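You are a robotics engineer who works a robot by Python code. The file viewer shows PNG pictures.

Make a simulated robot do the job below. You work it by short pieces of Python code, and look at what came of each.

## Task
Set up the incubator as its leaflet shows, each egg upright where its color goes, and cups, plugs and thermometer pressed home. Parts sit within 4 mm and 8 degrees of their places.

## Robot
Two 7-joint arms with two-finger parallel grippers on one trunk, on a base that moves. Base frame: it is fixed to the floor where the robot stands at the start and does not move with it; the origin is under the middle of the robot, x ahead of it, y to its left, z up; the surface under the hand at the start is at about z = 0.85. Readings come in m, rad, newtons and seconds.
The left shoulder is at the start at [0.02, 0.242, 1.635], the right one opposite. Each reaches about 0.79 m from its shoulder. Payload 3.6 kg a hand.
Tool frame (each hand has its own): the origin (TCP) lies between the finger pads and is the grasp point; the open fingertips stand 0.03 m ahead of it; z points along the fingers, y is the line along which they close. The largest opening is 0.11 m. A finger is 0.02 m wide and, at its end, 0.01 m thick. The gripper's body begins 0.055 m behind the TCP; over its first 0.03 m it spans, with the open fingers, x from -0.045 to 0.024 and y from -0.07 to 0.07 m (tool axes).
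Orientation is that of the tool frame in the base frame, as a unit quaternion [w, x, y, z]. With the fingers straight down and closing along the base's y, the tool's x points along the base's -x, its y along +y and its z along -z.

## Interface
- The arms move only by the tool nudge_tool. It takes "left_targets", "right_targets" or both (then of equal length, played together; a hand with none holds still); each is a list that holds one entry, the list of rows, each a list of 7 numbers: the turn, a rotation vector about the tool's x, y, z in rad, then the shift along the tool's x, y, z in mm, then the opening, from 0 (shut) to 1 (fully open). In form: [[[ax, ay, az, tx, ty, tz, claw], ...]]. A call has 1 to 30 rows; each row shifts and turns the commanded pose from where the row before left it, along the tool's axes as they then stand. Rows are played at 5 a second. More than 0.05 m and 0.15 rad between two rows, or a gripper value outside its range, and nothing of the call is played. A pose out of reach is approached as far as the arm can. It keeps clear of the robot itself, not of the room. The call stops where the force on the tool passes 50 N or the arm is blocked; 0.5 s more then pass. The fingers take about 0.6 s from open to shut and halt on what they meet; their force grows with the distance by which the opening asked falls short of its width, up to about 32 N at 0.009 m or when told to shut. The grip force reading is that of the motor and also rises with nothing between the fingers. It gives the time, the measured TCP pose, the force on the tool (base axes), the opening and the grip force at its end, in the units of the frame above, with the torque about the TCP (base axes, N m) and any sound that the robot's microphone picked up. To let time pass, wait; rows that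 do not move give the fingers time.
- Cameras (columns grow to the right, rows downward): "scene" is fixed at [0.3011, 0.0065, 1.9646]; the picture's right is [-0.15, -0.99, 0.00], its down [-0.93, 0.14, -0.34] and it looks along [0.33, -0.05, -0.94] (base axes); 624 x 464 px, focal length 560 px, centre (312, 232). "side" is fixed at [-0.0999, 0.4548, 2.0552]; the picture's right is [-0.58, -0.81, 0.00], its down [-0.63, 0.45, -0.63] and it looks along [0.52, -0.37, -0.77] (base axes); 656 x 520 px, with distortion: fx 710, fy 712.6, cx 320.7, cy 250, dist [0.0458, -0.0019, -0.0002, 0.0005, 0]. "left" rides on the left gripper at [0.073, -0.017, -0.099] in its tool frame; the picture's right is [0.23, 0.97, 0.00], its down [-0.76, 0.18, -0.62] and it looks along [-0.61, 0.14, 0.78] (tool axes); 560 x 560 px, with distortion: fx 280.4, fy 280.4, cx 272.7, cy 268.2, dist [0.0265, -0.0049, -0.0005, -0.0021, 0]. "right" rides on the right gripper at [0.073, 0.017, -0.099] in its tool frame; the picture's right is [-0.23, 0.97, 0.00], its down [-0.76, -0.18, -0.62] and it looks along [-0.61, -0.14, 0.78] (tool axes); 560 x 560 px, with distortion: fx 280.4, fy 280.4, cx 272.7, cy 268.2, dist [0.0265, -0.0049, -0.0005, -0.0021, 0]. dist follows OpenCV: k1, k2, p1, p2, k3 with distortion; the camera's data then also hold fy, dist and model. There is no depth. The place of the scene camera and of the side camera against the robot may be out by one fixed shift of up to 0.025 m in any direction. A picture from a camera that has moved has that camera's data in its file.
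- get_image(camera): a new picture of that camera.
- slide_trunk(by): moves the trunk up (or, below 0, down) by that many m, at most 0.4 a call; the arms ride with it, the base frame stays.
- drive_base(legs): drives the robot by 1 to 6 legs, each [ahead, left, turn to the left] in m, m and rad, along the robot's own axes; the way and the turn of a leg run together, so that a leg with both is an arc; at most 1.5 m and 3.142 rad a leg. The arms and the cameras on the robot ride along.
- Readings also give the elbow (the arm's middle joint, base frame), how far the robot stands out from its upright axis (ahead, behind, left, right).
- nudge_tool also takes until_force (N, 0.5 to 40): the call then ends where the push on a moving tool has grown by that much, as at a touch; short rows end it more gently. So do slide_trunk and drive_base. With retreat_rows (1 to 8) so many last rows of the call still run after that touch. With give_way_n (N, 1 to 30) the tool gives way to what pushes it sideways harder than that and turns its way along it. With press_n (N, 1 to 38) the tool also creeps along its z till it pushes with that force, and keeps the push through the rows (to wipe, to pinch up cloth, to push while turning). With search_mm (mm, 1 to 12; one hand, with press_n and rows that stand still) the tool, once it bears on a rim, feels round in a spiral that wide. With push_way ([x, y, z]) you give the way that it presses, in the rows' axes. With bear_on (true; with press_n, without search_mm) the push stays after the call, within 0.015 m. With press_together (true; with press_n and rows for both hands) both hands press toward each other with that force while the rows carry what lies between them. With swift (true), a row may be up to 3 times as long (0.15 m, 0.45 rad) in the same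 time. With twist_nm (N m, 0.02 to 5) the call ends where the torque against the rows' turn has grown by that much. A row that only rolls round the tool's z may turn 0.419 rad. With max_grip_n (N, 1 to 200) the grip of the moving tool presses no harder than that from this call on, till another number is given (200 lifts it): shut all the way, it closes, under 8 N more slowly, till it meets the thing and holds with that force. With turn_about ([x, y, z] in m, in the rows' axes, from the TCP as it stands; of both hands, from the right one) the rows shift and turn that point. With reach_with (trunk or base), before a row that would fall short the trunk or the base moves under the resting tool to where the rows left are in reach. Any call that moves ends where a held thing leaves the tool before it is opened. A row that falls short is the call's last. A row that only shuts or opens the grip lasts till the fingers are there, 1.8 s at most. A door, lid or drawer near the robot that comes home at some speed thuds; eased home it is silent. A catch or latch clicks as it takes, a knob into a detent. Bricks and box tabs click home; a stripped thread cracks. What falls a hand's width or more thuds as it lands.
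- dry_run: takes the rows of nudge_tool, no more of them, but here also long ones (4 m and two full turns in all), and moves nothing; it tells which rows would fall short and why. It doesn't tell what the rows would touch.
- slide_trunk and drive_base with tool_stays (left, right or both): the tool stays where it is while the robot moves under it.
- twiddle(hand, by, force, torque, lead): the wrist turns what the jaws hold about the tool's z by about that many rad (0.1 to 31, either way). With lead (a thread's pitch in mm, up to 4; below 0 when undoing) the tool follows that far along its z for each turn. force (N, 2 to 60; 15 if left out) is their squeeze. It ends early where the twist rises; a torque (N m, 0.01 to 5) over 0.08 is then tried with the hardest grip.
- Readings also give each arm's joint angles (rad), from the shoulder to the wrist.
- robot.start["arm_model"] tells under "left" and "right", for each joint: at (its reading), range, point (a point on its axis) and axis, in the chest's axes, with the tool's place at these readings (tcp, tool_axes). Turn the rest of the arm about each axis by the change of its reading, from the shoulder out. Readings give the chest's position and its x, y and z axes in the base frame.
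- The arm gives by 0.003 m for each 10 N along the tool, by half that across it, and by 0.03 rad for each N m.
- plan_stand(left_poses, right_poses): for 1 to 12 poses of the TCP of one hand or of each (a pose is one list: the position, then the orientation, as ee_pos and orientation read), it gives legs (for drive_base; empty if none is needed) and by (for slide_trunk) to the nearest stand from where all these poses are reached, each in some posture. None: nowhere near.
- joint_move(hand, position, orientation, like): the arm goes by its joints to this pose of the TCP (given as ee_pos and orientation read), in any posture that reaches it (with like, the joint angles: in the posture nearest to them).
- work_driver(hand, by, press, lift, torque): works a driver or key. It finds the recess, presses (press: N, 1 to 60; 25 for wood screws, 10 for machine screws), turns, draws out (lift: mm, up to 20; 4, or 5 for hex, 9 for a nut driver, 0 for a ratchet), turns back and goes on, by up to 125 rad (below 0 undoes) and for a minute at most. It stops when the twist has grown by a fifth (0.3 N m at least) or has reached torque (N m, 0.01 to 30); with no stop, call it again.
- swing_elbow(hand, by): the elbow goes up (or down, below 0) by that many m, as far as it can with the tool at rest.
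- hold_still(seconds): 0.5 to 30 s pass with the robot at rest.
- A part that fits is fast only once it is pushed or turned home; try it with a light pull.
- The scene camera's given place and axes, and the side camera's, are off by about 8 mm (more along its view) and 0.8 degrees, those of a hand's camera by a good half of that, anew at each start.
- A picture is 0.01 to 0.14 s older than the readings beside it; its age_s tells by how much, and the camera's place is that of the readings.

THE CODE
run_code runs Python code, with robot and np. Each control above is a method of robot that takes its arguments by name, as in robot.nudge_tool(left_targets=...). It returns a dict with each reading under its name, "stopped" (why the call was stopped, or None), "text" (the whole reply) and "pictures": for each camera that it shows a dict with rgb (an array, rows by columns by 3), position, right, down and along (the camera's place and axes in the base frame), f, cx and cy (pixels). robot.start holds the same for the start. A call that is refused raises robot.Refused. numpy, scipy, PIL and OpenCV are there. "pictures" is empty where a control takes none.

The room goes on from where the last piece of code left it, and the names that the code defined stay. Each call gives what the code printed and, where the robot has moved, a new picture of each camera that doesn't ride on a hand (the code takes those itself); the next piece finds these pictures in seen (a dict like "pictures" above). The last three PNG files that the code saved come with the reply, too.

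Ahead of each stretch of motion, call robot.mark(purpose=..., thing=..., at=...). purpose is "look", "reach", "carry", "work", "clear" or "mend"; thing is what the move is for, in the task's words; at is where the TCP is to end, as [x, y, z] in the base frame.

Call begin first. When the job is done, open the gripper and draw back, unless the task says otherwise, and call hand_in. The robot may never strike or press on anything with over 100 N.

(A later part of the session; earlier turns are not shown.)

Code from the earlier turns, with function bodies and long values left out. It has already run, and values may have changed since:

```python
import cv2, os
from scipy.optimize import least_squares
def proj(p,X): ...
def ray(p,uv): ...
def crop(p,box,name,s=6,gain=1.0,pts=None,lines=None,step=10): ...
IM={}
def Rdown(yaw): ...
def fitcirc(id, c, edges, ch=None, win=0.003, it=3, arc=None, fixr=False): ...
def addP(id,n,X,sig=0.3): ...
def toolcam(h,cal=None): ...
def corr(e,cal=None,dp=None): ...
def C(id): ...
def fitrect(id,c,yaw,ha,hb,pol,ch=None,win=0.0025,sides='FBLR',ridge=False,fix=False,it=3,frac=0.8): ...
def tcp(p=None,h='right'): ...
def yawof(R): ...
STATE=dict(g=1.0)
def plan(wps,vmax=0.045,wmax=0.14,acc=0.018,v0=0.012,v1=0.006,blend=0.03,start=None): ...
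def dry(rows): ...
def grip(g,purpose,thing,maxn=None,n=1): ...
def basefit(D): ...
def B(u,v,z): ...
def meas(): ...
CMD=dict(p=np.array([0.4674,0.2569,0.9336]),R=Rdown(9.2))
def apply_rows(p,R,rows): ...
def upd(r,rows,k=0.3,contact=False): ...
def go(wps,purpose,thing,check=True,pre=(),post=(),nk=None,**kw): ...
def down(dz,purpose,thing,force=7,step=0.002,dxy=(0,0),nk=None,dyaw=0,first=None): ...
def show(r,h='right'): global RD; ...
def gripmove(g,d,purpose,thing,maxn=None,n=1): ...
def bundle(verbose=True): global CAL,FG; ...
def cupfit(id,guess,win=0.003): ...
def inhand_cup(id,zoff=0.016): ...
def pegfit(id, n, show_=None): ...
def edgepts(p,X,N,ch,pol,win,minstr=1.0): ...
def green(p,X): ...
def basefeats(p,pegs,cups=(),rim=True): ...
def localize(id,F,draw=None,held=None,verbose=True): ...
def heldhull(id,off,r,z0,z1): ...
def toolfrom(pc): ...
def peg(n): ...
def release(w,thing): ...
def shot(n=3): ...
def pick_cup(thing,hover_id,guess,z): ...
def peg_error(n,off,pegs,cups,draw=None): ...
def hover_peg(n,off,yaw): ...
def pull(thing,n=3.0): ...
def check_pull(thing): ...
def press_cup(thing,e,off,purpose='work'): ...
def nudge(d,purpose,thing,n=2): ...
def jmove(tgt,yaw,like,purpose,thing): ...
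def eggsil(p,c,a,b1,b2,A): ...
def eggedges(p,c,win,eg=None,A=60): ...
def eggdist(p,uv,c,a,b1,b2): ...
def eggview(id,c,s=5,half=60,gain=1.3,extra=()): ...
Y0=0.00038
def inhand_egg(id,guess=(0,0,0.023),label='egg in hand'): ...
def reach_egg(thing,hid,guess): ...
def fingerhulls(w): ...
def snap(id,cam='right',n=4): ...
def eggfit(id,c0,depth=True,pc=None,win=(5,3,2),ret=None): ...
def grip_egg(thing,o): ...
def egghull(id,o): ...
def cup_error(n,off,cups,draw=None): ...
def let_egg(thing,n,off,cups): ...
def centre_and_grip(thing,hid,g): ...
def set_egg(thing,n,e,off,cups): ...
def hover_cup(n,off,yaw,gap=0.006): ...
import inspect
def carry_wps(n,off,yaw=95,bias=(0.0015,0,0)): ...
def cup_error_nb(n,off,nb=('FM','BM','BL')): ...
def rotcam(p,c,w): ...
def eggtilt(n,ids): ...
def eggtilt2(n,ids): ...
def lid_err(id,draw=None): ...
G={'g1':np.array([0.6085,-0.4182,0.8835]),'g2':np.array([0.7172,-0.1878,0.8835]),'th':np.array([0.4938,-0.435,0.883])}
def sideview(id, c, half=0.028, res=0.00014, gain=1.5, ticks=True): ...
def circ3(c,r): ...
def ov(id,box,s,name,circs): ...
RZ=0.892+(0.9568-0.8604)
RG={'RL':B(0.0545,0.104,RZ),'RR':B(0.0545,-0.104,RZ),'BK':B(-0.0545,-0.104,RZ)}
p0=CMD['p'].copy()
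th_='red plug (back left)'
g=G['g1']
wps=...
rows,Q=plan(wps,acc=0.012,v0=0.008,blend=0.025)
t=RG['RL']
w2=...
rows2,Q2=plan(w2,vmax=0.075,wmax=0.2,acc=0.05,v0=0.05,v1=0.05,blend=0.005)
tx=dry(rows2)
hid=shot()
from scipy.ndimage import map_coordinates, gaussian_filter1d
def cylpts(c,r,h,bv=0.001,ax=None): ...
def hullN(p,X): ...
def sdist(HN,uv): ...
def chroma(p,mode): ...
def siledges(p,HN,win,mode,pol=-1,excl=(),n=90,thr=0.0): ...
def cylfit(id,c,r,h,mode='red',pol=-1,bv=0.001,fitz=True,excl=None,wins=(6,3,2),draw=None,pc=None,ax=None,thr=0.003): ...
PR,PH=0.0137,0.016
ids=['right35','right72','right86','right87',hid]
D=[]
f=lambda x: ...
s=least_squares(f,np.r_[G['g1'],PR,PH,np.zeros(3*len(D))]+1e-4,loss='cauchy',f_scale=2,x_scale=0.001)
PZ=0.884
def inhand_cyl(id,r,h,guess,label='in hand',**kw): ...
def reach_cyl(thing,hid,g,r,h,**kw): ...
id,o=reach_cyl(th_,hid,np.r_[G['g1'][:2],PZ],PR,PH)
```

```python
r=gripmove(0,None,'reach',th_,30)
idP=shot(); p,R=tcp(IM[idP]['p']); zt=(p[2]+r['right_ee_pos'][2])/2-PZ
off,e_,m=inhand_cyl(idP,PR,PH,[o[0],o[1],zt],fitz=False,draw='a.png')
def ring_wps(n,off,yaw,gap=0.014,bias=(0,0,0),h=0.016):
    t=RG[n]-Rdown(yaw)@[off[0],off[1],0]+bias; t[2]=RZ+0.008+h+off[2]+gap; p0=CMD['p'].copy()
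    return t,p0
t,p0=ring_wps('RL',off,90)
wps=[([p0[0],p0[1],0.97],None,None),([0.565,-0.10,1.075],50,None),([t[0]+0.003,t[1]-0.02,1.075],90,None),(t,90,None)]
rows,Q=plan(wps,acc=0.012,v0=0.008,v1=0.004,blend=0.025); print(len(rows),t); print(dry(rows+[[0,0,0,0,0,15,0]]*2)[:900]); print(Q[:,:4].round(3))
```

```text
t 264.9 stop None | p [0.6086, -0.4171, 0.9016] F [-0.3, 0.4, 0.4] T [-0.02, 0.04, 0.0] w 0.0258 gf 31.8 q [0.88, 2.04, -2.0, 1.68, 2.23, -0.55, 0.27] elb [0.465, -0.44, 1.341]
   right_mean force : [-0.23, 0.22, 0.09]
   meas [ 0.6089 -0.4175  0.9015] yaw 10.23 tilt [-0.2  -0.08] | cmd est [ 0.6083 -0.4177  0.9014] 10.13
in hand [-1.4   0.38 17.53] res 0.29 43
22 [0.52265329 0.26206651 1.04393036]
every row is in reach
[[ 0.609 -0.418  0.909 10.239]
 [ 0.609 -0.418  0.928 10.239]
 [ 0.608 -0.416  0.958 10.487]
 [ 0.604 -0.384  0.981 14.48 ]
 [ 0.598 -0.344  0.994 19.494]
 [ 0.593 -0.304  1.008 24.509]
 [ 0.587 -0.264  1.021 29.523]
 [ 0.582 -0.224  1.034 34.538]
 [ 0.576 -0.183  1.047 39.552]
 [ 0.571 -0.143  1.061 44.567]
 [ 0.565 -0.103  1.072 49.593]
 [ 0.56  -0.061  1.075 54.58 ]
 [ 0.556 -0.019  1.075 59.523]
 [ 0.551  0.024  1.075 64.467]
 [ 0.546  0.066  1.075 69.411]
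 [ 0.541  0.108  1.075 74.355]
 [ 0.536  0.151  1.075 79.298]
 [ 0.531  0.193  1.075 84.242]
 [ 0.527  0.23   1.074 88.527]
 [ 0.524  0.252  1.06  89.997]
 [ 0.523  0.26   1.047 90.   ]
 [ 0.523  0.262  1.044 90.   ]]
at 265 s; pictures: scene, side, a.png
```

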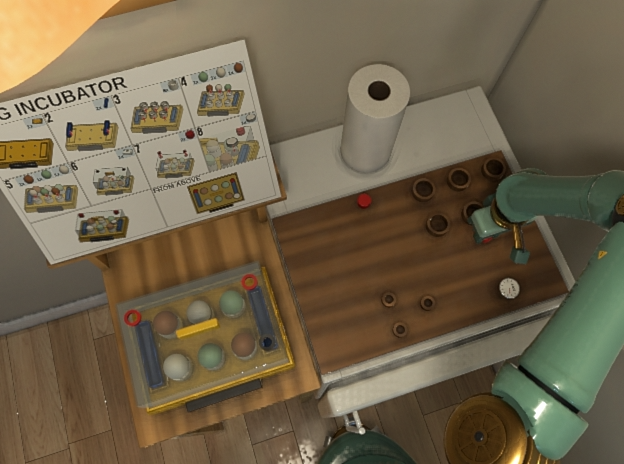

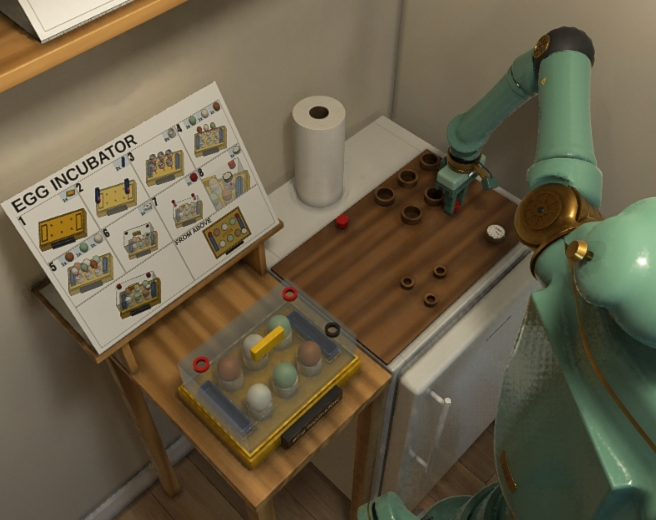

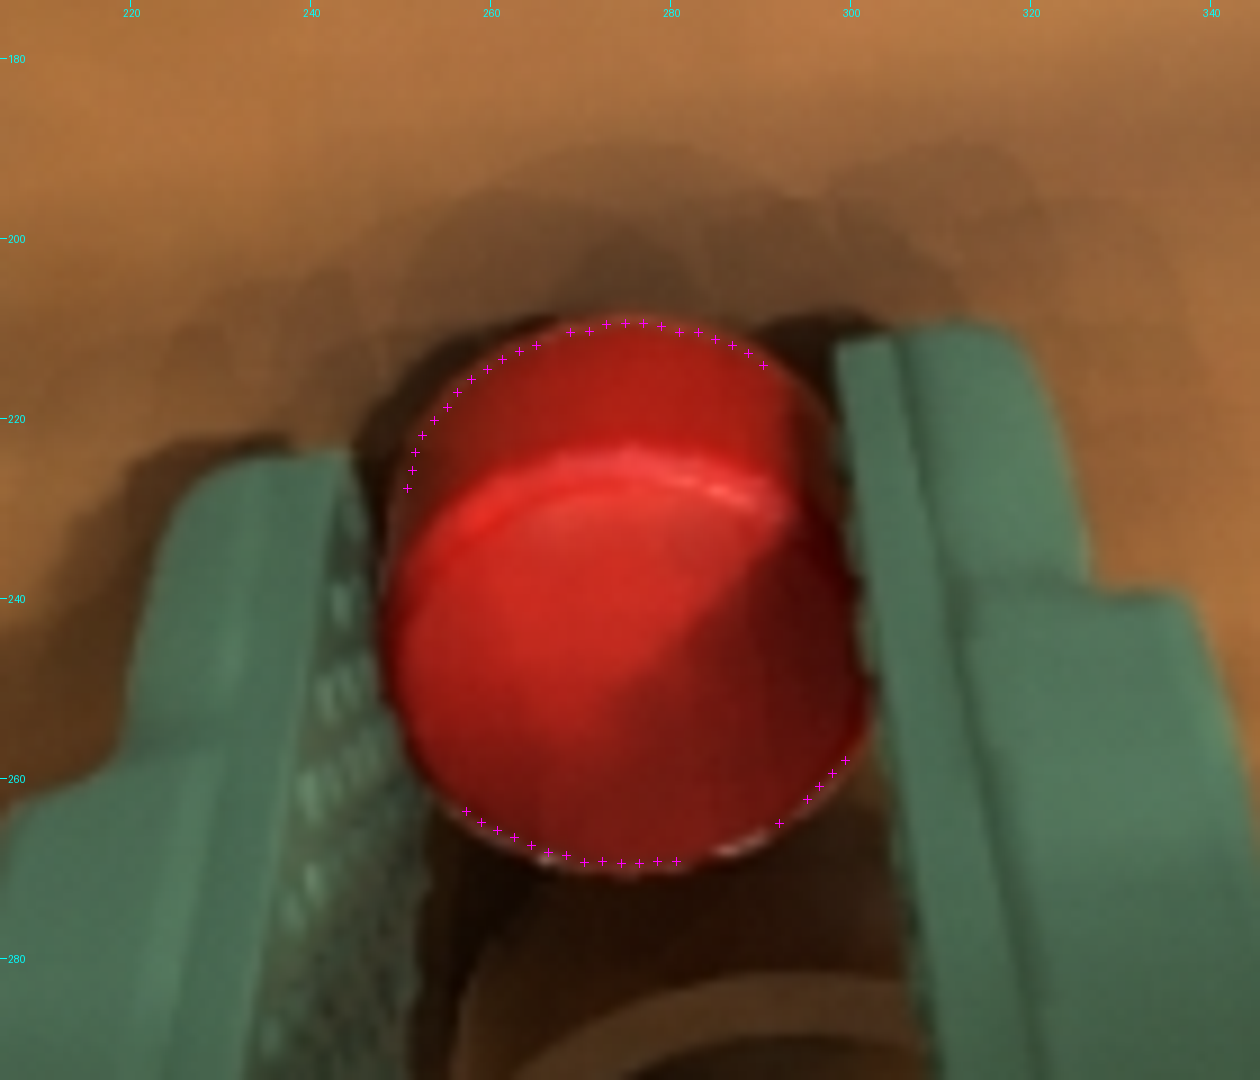

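```python
r=go(wps,'carry',th_,acc=0.012,v0=0.008,v1=0.004,blend=0.025)
id=shot(); p,R=tcp(IM[id]['p'])
crop(IM[id]['p'],(200,150,350,280),'a.png',9,1.4,step=20,pts=proj(C(id),np.r_[circ3(RG['RL'],0.014),circ3(RG['RL'],0.008)]))
```

```text
t 270.5 stop None | p [0.5236, 0.263, 1.0446] F [-0.3, 0.8, -0.7] T [-0.01, 0.01, -0.02] w 0.0258 gf 31.8 q [1.3, 0.42, -0.9, 1.0, 1.83, -2.27, 0.74] elb [0.475, -0.017, 1.186]
   meas [0.5236 0.2631 1.0446] yaw 89.84 tilt [-0.07 -0.03] | cmd est [0.5229 0.2624 1.0441] 89.95
at 271 s; pictures: scene, side, a.png
```

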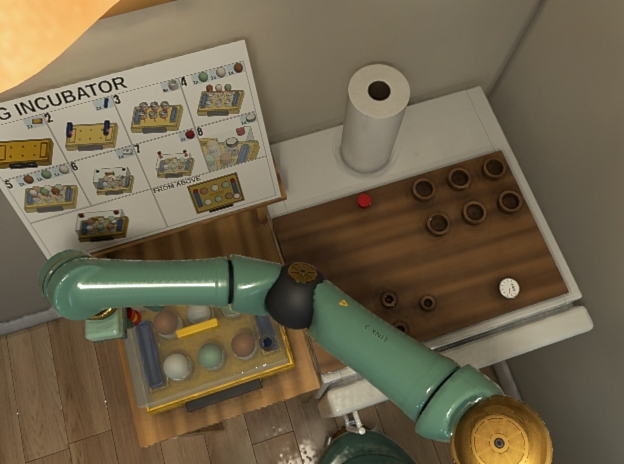

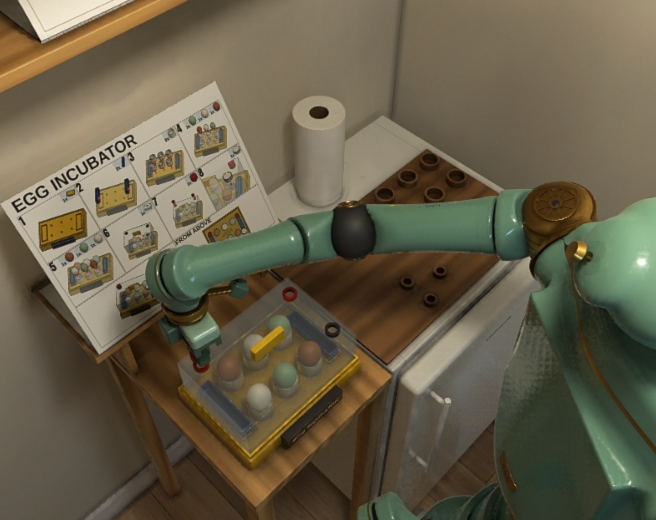

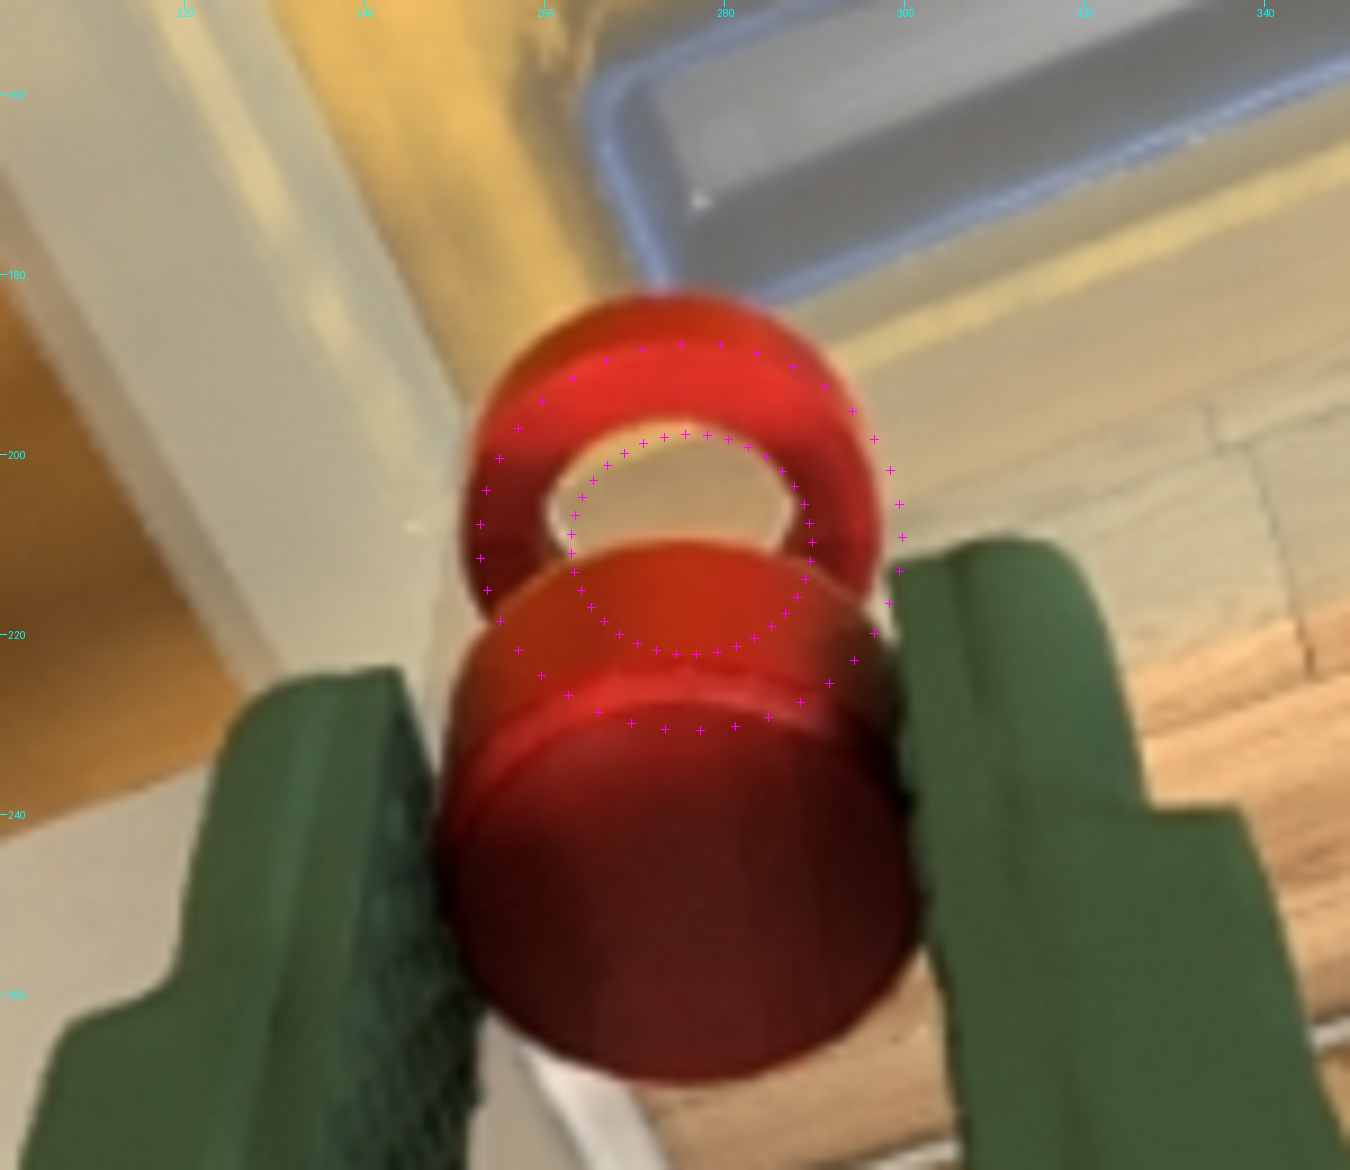

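```python
RI=0.0082
def ringfit(id,c,off,r=PR,h=PH,mode='red',pol=-1,draw=None,free=False,inner=True):
    p=C(id); pt,Rt=tcp(IM[id]['p']); c=np.array(c,float)
    hull=cv2.convexHull(proj(p,cylpts(pt+Rt@off,r+0.0004,h,ax=Rt@np.diag([1,-1,-1]))).astype(np.float32)); excl=fingerhulls(IM[id].get('w',0.026))+[hull]
    x=np.array([c[0],c[1],0.014,0.0083,RI]); x0=x.copy(); d=(p['position']-c)[:2]; d/=np.linalg.norm(d)
    for w in (5,3,2):
        cc=np.r_[x[:2],c[2]]
        uv=siledges(p,hullN(p,cylpts(cc,x[2],x[3],1e-5)),w,mode,pol,excl,thr=0.004)
        ui=siledges(p,hullN(p,circ3(cc,x[4])[:-1]),w,mode,-pol,excl,n=50,thr=0.004) if inner else np.zeros((0,2))
        if len(ui):
            v=ray(p,ui); Y=p['position']+v*((c[2]-p['position'][2])/v[:,2])[:,None]; ui=ui[(Y-cc)[:,:2]@d>0.0035]
        def f(x):
            cc=np.r_[x[:2],c[2]]; A=np.radians(np.arange(0,360,4))
            return np.r_[sdist(hullN(p,cylpts(cc,x[2],x[3],1e-5)),uv),sdist(hullN(p,cc+x[4]*np.c_[np.cos(A),np.sin(A),0*A]),ui) if len(ui) else [],(x[2:]-x0[2:])*(300 if free else 1e4)]
        s=least_squares(f,x,loss='cauchy',f_scale=0.4,x_scale=0.001,diff_step=1e-5); x=s.x
    cc=np.r_[x[:2],c[2]]; tip=pt+Rt@(np.array(off)+[0,0,h+0.008]); e=tip-cc
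    print('ring',cc.round(4),(x[2:]*1000).round(2),'res %.2f'%np.median(np.abs(s.fun)),len(uv),len(ui),'| tip - ring mm',(e*1000).round(2))
    if draw: crop(p,(200,150,350,280),draw,9,1.4,step=20,pts=np.r_[uv,ui])
    return e,cc
o2,e_,m=inhand_cyl(id,PR,PH,off,fitz=False)
e,cc=ringfit(id,RG['RL'],off,free=True)
e,cc=ringfit(id,RG['RL'],off,draw='a.png')
```

```text
in hand [-1.46  0.12 17.53] res 0.21 46
ring [0.5235 0.263  0.9884] [13.53  8.88  8.93] res 0.09 52 19 | tip - ring mm [-0.34  1.53 14.57]
ring [0.5235 0.2628 0.9884] [13.52  8.3   8.76] res 0.10 52 19 | tip - ring mm [-0.31  1.73 14.57]
at 271 s; pictures: a.png
```

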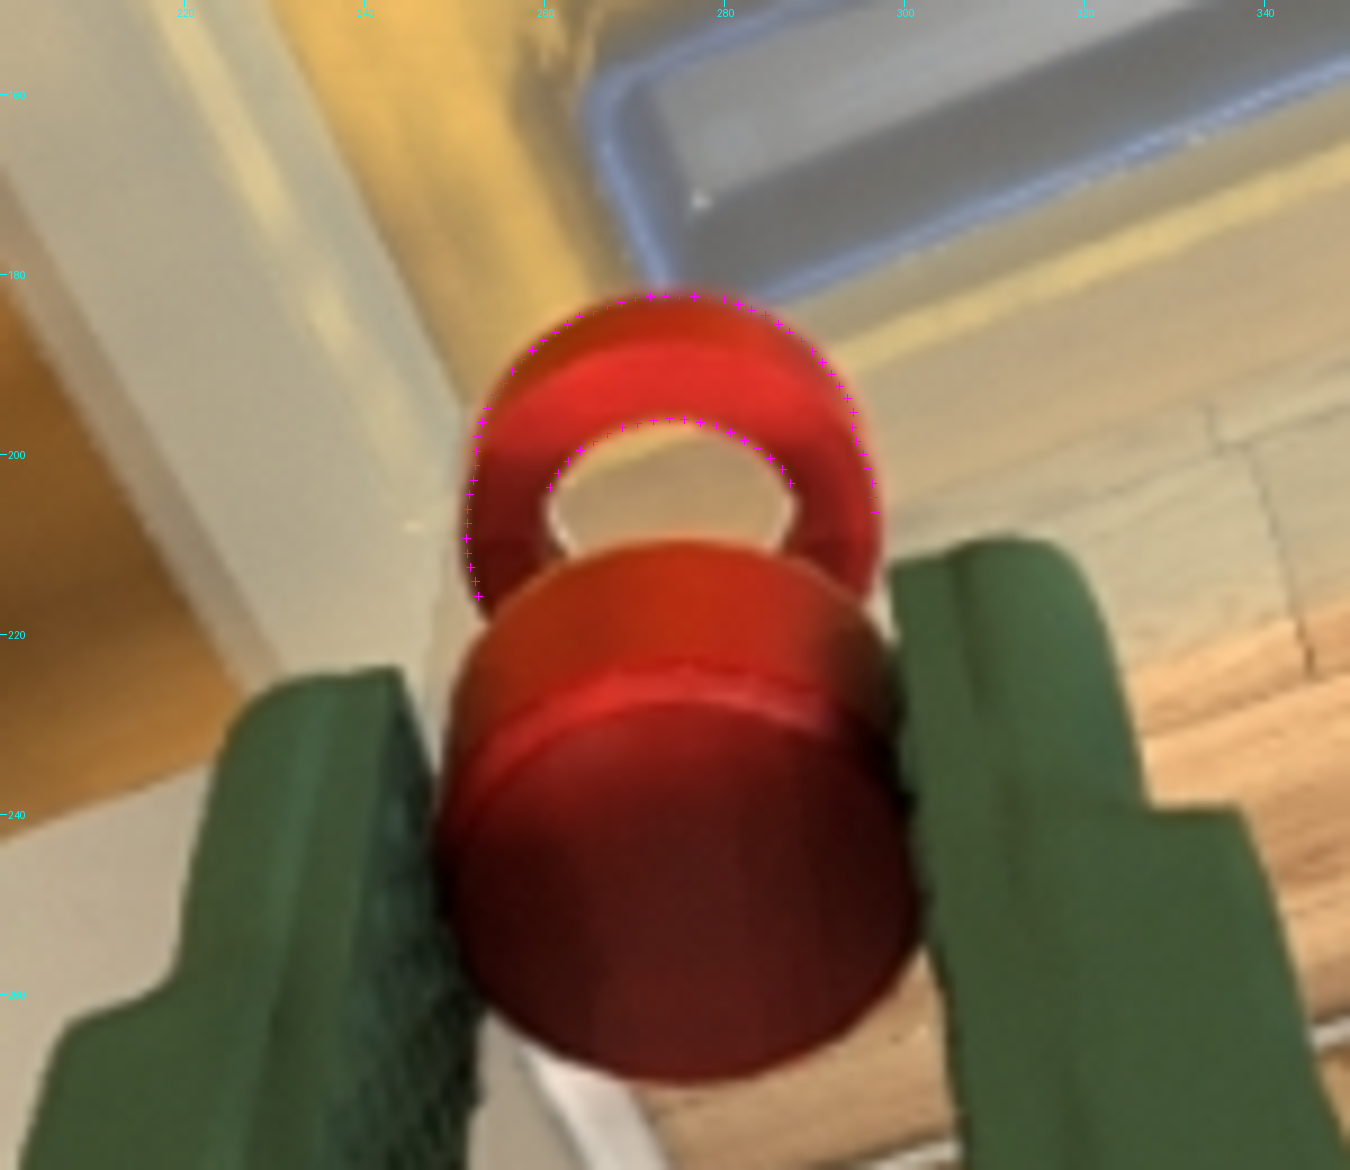

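```python
RI=0.0088
t=CMD['p']+[0.0002,-0.0014,-0.012]
r=go([(t,None,None)],'carry',th_,v0=0.006,v1=0.003,acc=0.004)
id=shot(); e,cc=ringfit(id,cc,off,draw='a.png')
```

```text
t 271.4 stop None | p [0.5238, 0.261, 1.0314] F [0.1, 0.0, -0.1] T [0.0, 0.0, 0.03] w 0.0258 gf 32.1 q [1.28, 0.42, -0.9, 1.0, 1.8, -2.23, 0.72] elb [0.478, -0.024, 1.176]
   meas [0.5242 0.2613 1.0319] yaw 89.78 tilt [-0.05 -0.05] | cmd est [0.5235 0.2611 1.032 ] 89.90
ring [0.5234 0.264  0.9884] [13.99  8.3   8.8 ] res 0.11 35 0 | tip - ring mm [ 0.86 -0.94  2.42]
at 271 s; pictures: scene, side, a.png
```

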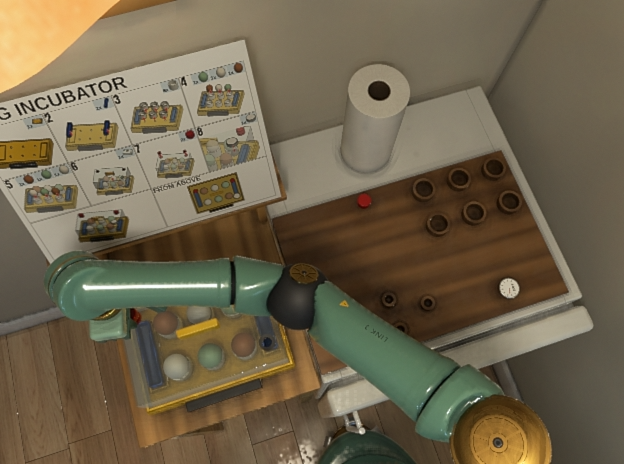

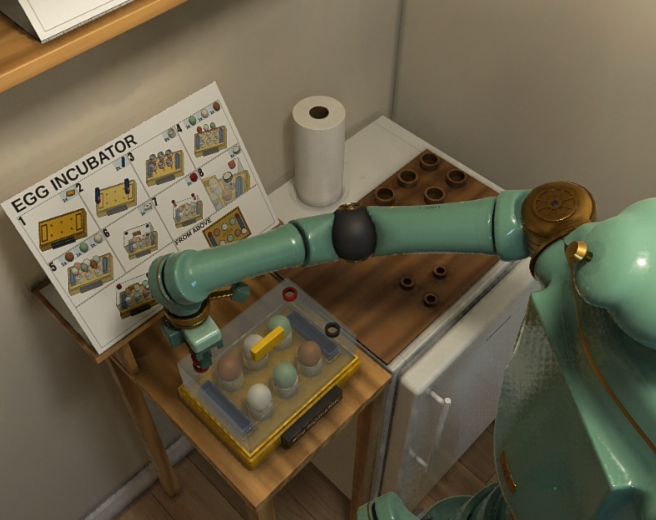

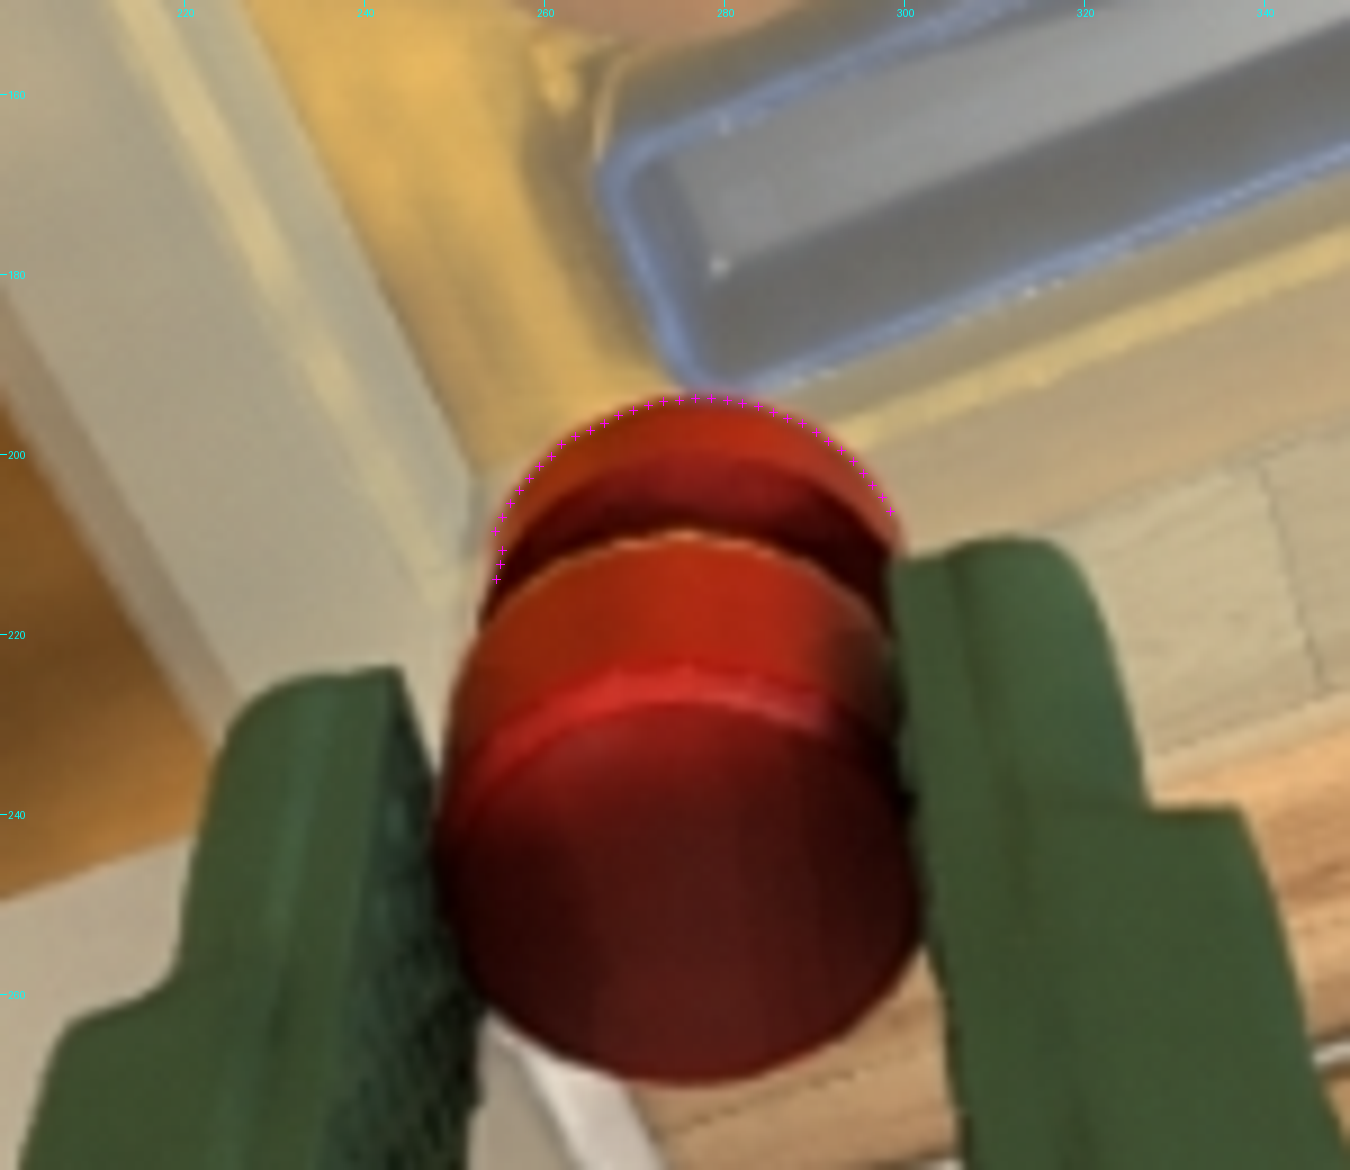

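```python
src=inspect.getsource(ringfit).replace("x=np.array([c[0],c[1],0.014,0.0083,RI])","x=np.array([c[0],c[1],RO[0],RO[1],RI])")
RO=[0.01355,0.0087]; exec(src)
e,cc=ringfit(id,cc,off)
r=down(e[2]+0.008+0.011,'work',th_,force=18,step=0.0015,dxy=-0.75*e[:2],first=[0.0008])
id=shot(); o2,e_,m=inhand_cyl(id,PR,PH,off,fitz=False); e,cc2=ringfit(id,cc,off,draw='a.png',inner=False)
```

```text
ring [0.5233 0.2636 0.9884] [13.55  8.7   8.8 ] res 0.10 37 0 | tip - ring mm [ 0.94 -0.59  2.42]
t 274.6 stop None | p [0.523, 0.2611, 1.0189] F [3.0, 0.1, 17.2] T [-0.07, -0.01, 0.0] w 0.0258 gf 31.8 q [1.26, 0.42, -0.9, 1.0, 1.75, -2.19, 0.68] elb [0.474, -0.025, 1.171]
   heard : snap
   meas [0.5226 0.2614 1.0194] yaw 89.85 tilt [0.22 0.27] | cmd est [0.5227 0.2615 1.0142] 89.90
in hand [-1.54 -0.02 17.53] res 0.29 42
ring [0.5221 0.2628 0.9884] [13.56  8.7   8.8 ] res 0.10 29 0 | tip - ring mm [ -0.12   0.48 -10.06]
at 275 s; pictures: scene, side, a.png
```

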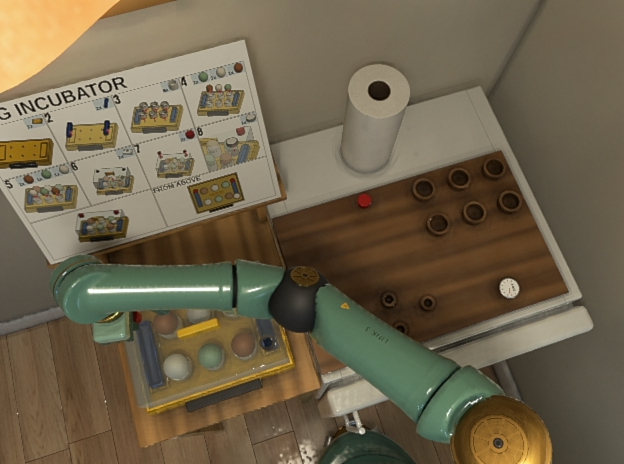

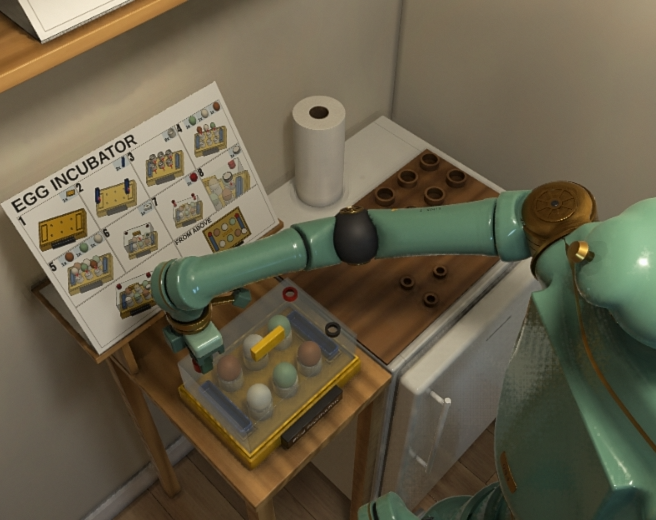

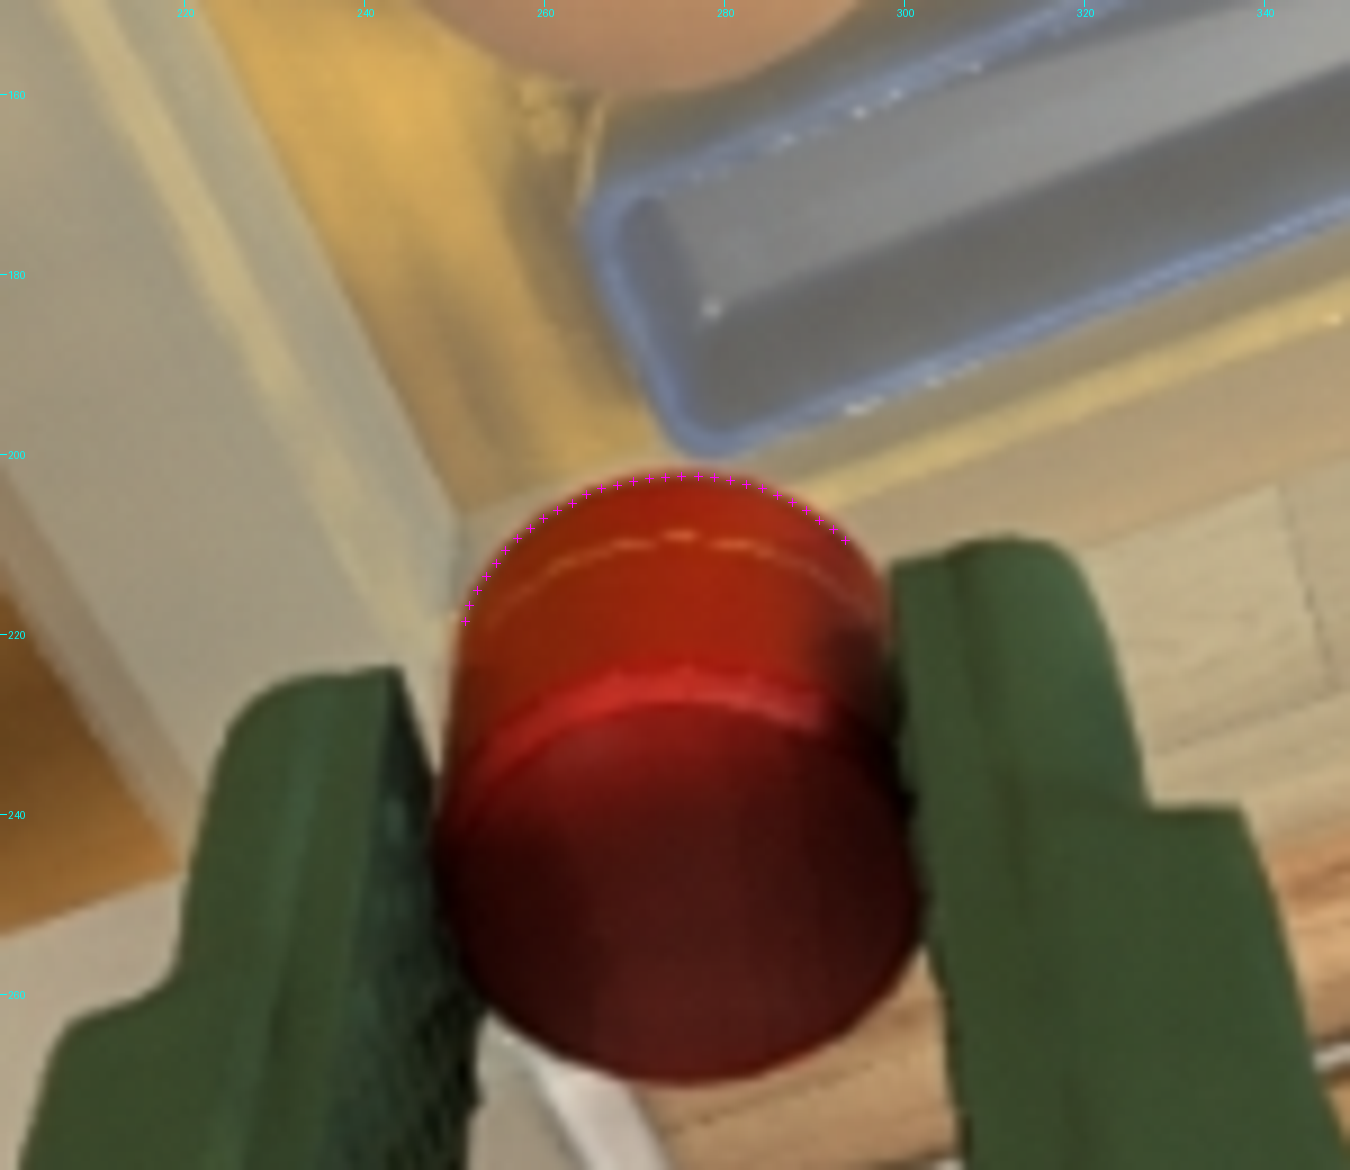

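```python
def lift_rows(dz,thing,n=2,still=3):
    rows=[[0.,0.,0.,0.,0.,-float(dz)*1000/n,STATE['g']]]*n+[[0.]*6+[STATE['g']]]*still
    robot.mark(purpose='work',thing=thing+' (light pull to check)',at=[float(x) for x in meas()[0]+[0,0,0.001]])
    r=robot.nudge_tool(right_targets=[rows]); show(r); upd(r,rows,contact=True); return r
id0=id
r=lift_rows(0.0105,th_)
id=shot(); e,cc2=ringfit(id,cc,off,draw='a.png',inner=False)
```

```text
t 275.7 stop None | p [0.5233, 0.261, 1.0189] F [-0.7, 0.7, -1.5] T [0.01, -0.03, 0.01] w 0.0258 gf 32.2 q [1.26, 0.42, -0.9, 1.0, 1.76, -2.2, 0.7] elb [0.475, -0.022, 1.169]
   right_mean force : [-0.19, 1.57, -1.34]
   meas [0.5231 0.2613 1.0188] yaw 89.89 tilt [-0.09  0.02] | cmd est [0.5228 0.2615 1.0188] 89.90
ring [0.5225 0.2621 0.9884] [13.55  8.7   8.8 ] res 0.09 29 0 | tip - ring mm [  0.     0.98 -11.2 ]
at 276 s; pictures: scene, side, a.png
```

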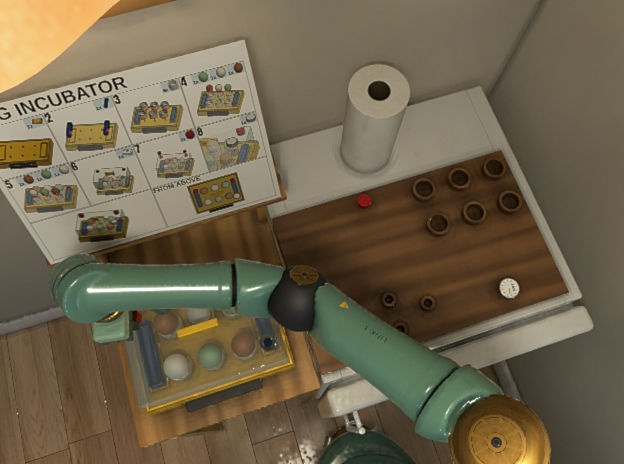

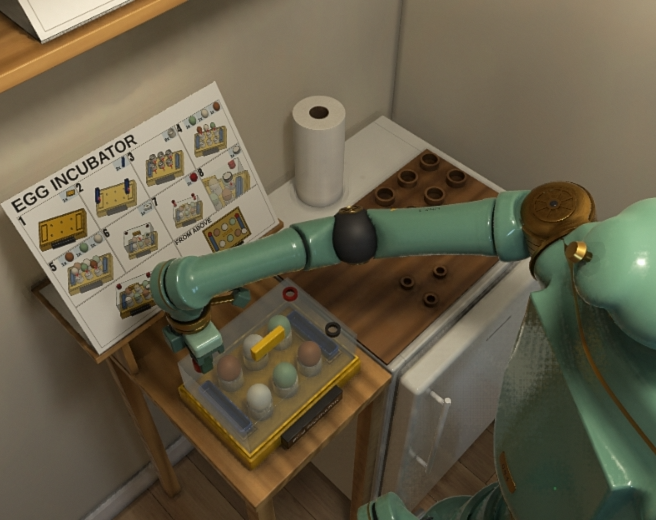

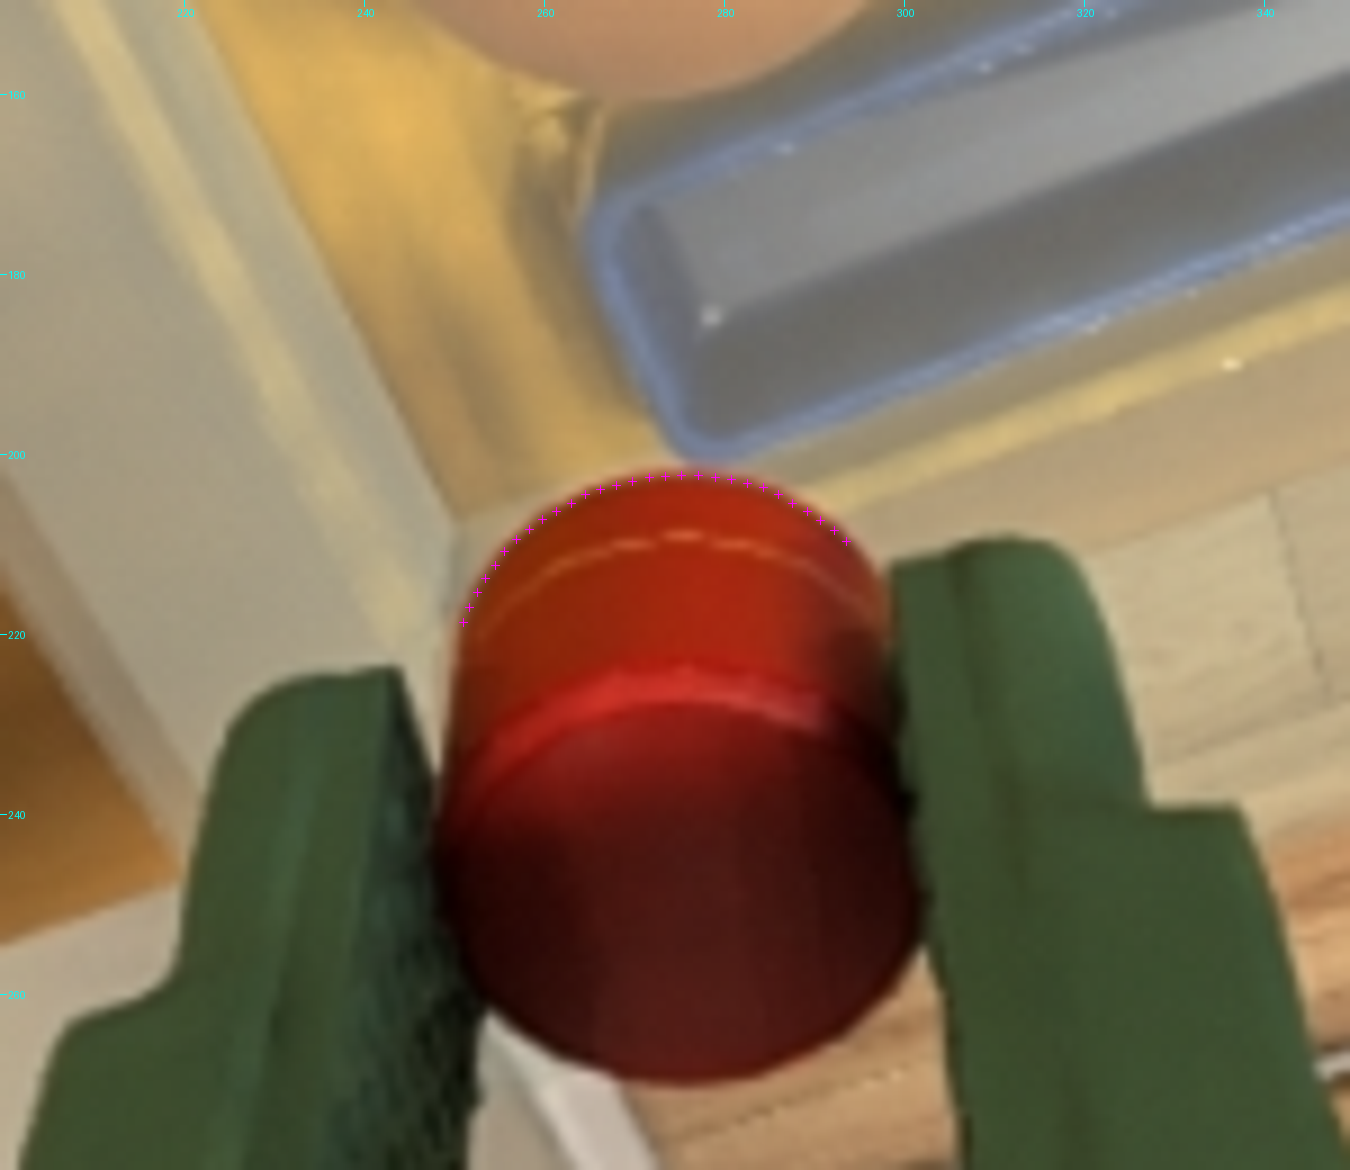

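```python
r=release(0.046,th_)
id=shot(); idRL=id; o2,e_,m=inhand_cyl(id,PR,PH,off,fitz=False)
th_='red plug (back right)'; g=np.r_[G['g2'][:2],PZ]; p0=CMD['p'].copy()
wps=[([p0[0],p0[1],1.065],90,None),([0.60,-0.10,1.055],45,None),([g[0]-0.008,g[1],0.985],11,None),([g[0],g[1],0.94],10,None)]
rows,Q=plan(wps,acc=0.012,v0=0.008,blend=0.025); print(len(rows)); t=RG['RR']; print(Q[:,:4].round(3))
w2=wps+[([g[0],g[1],0.90],9,None),([g[0],g[1],0.98],9,None),([0.60,-0.06,1.065],50,None),([t[0],t[1],1.06],70,None),([t[0],t[1],1.008],70,None)]
rows2,Q2=plan(w2,vmax=0.075,wmax=0.2,acc=0.05,v0=0.05,v1=0.05,blend=0.005); tx=dry(rows2); print(len(rows2),tx[:900])
crop(IM[id]['p'],(200,150,350,280),'a.png',7,1.4,step=20)
```

```text
t 276.4 stop None | p [0.5238, 0.2603, 1.0222] F [0.1, 0.0, -0.2] T [0.01, 0.0, -0.01] w 0.0461 gf 0.1 q [1.26, 0.42, -0.9, 1.0, 1.77, -2.2, 0.7] elb [0.476, -0.025, 1.172]
   right_mean force : [0.12, 0.58, -0.28]
in hand [-0.49  0.22 17.53] res 0.42 52
18
[[ 0.522  0.261  1.029 89.825]
 [ 0.522  0.261  1.048 89.864]
 [ 0.528  0.239  1.064 87.142]
 [ 0.537  0.197  1.063 81.952]
 [ 0.546  0.154  1.062 76.643]
 [ 0.555  0.112  1.061 71.335]
 [ 0.564  0.069  1.06  66.026]
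 [ 0.573  0.026  1.058 60.718]
 [ 0.582 -0.016  1.057 55.409]
 [ 0.591 -0.059  1.056 50.101]
 [ 0.604 -0.1    1.052 43.942]
 [ 0.628 -0.123  1.037 36.165]
 [ 0.653 -0.143  1.021 28.389]
 [ 0.678 -0.163  1.005 20.612]
 [ 0.702 -0.182  0.988 13.354]
 [ 0.713 -0.188  0.963 10.513]
 [ 0.716 -0.188  0.946 10.127]
 [ 0.717 -0.188  0.94  10.   ]]
18 every row is in reach
at 276 s; pictures: scene, side, a.png
```

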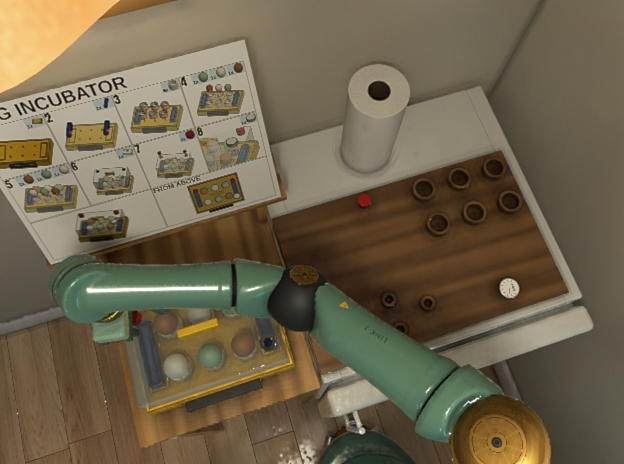

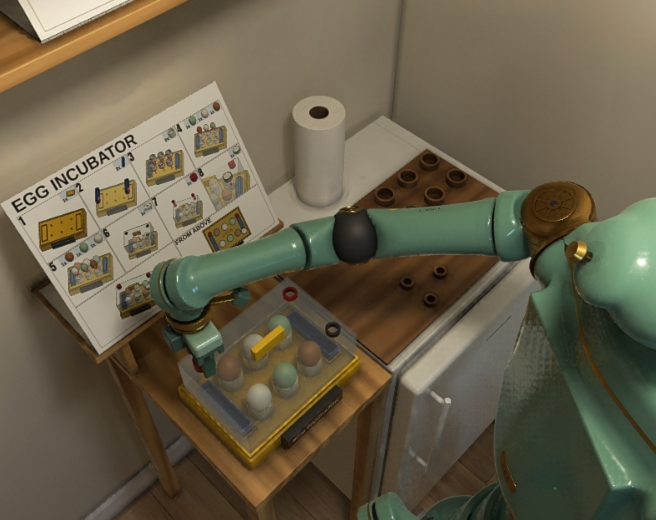

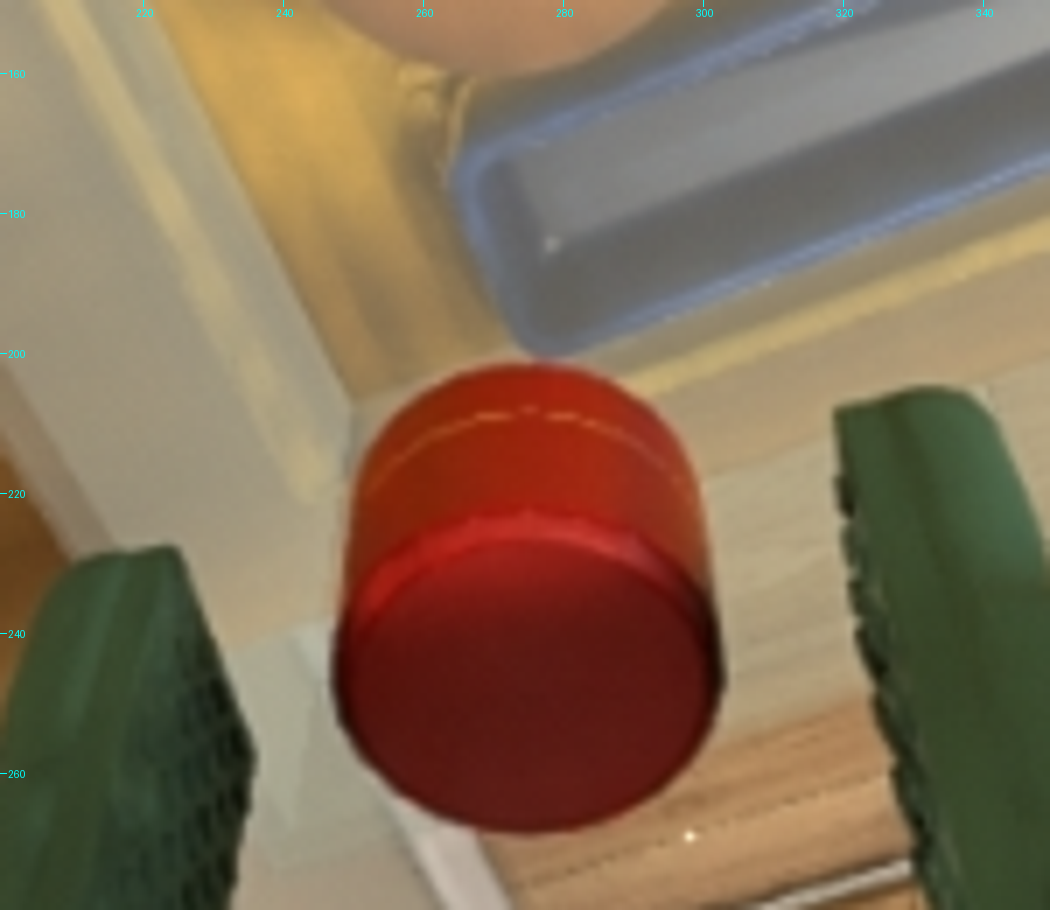

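```python
r=go(wps,'reach',th_,acc=0.012,v0=0.008,blend=0.025)
hid=shot(); print(hid, cylfit(hid,g,PR,PH,fitz=False)[:3])
print(dry([[0,0,0,0,0,20,0.42]]*2))
crop(IM[hid]['p'],(0,0,560,420),'a.png',2,1.2,step=50)
```

```text
t 280.5 stop None | p [0.718, -0.1875, 0.9384] F [0.2, 0.0, 0.0] T [0.05, -0.03, 0.0] w 0.0461 gf 0.1 q [0.67, 1.66, -1.16, 1.46, 2.06, -1.2, 1.01] elb [0.536, -0.357, 1.274]
   meas [ 0.7182 -0.1881  0.9375] yaw 10.10 tilt [0.13 0.07] | cmd est [ 0.7175 -0.1879  0.9393] 10.03
right110 (array([ 0.71692408, -0.18838392,  0.884     ]), 0.44, 57)
every row is in reach
at 280 s; pictures: scene, side, a.png
```

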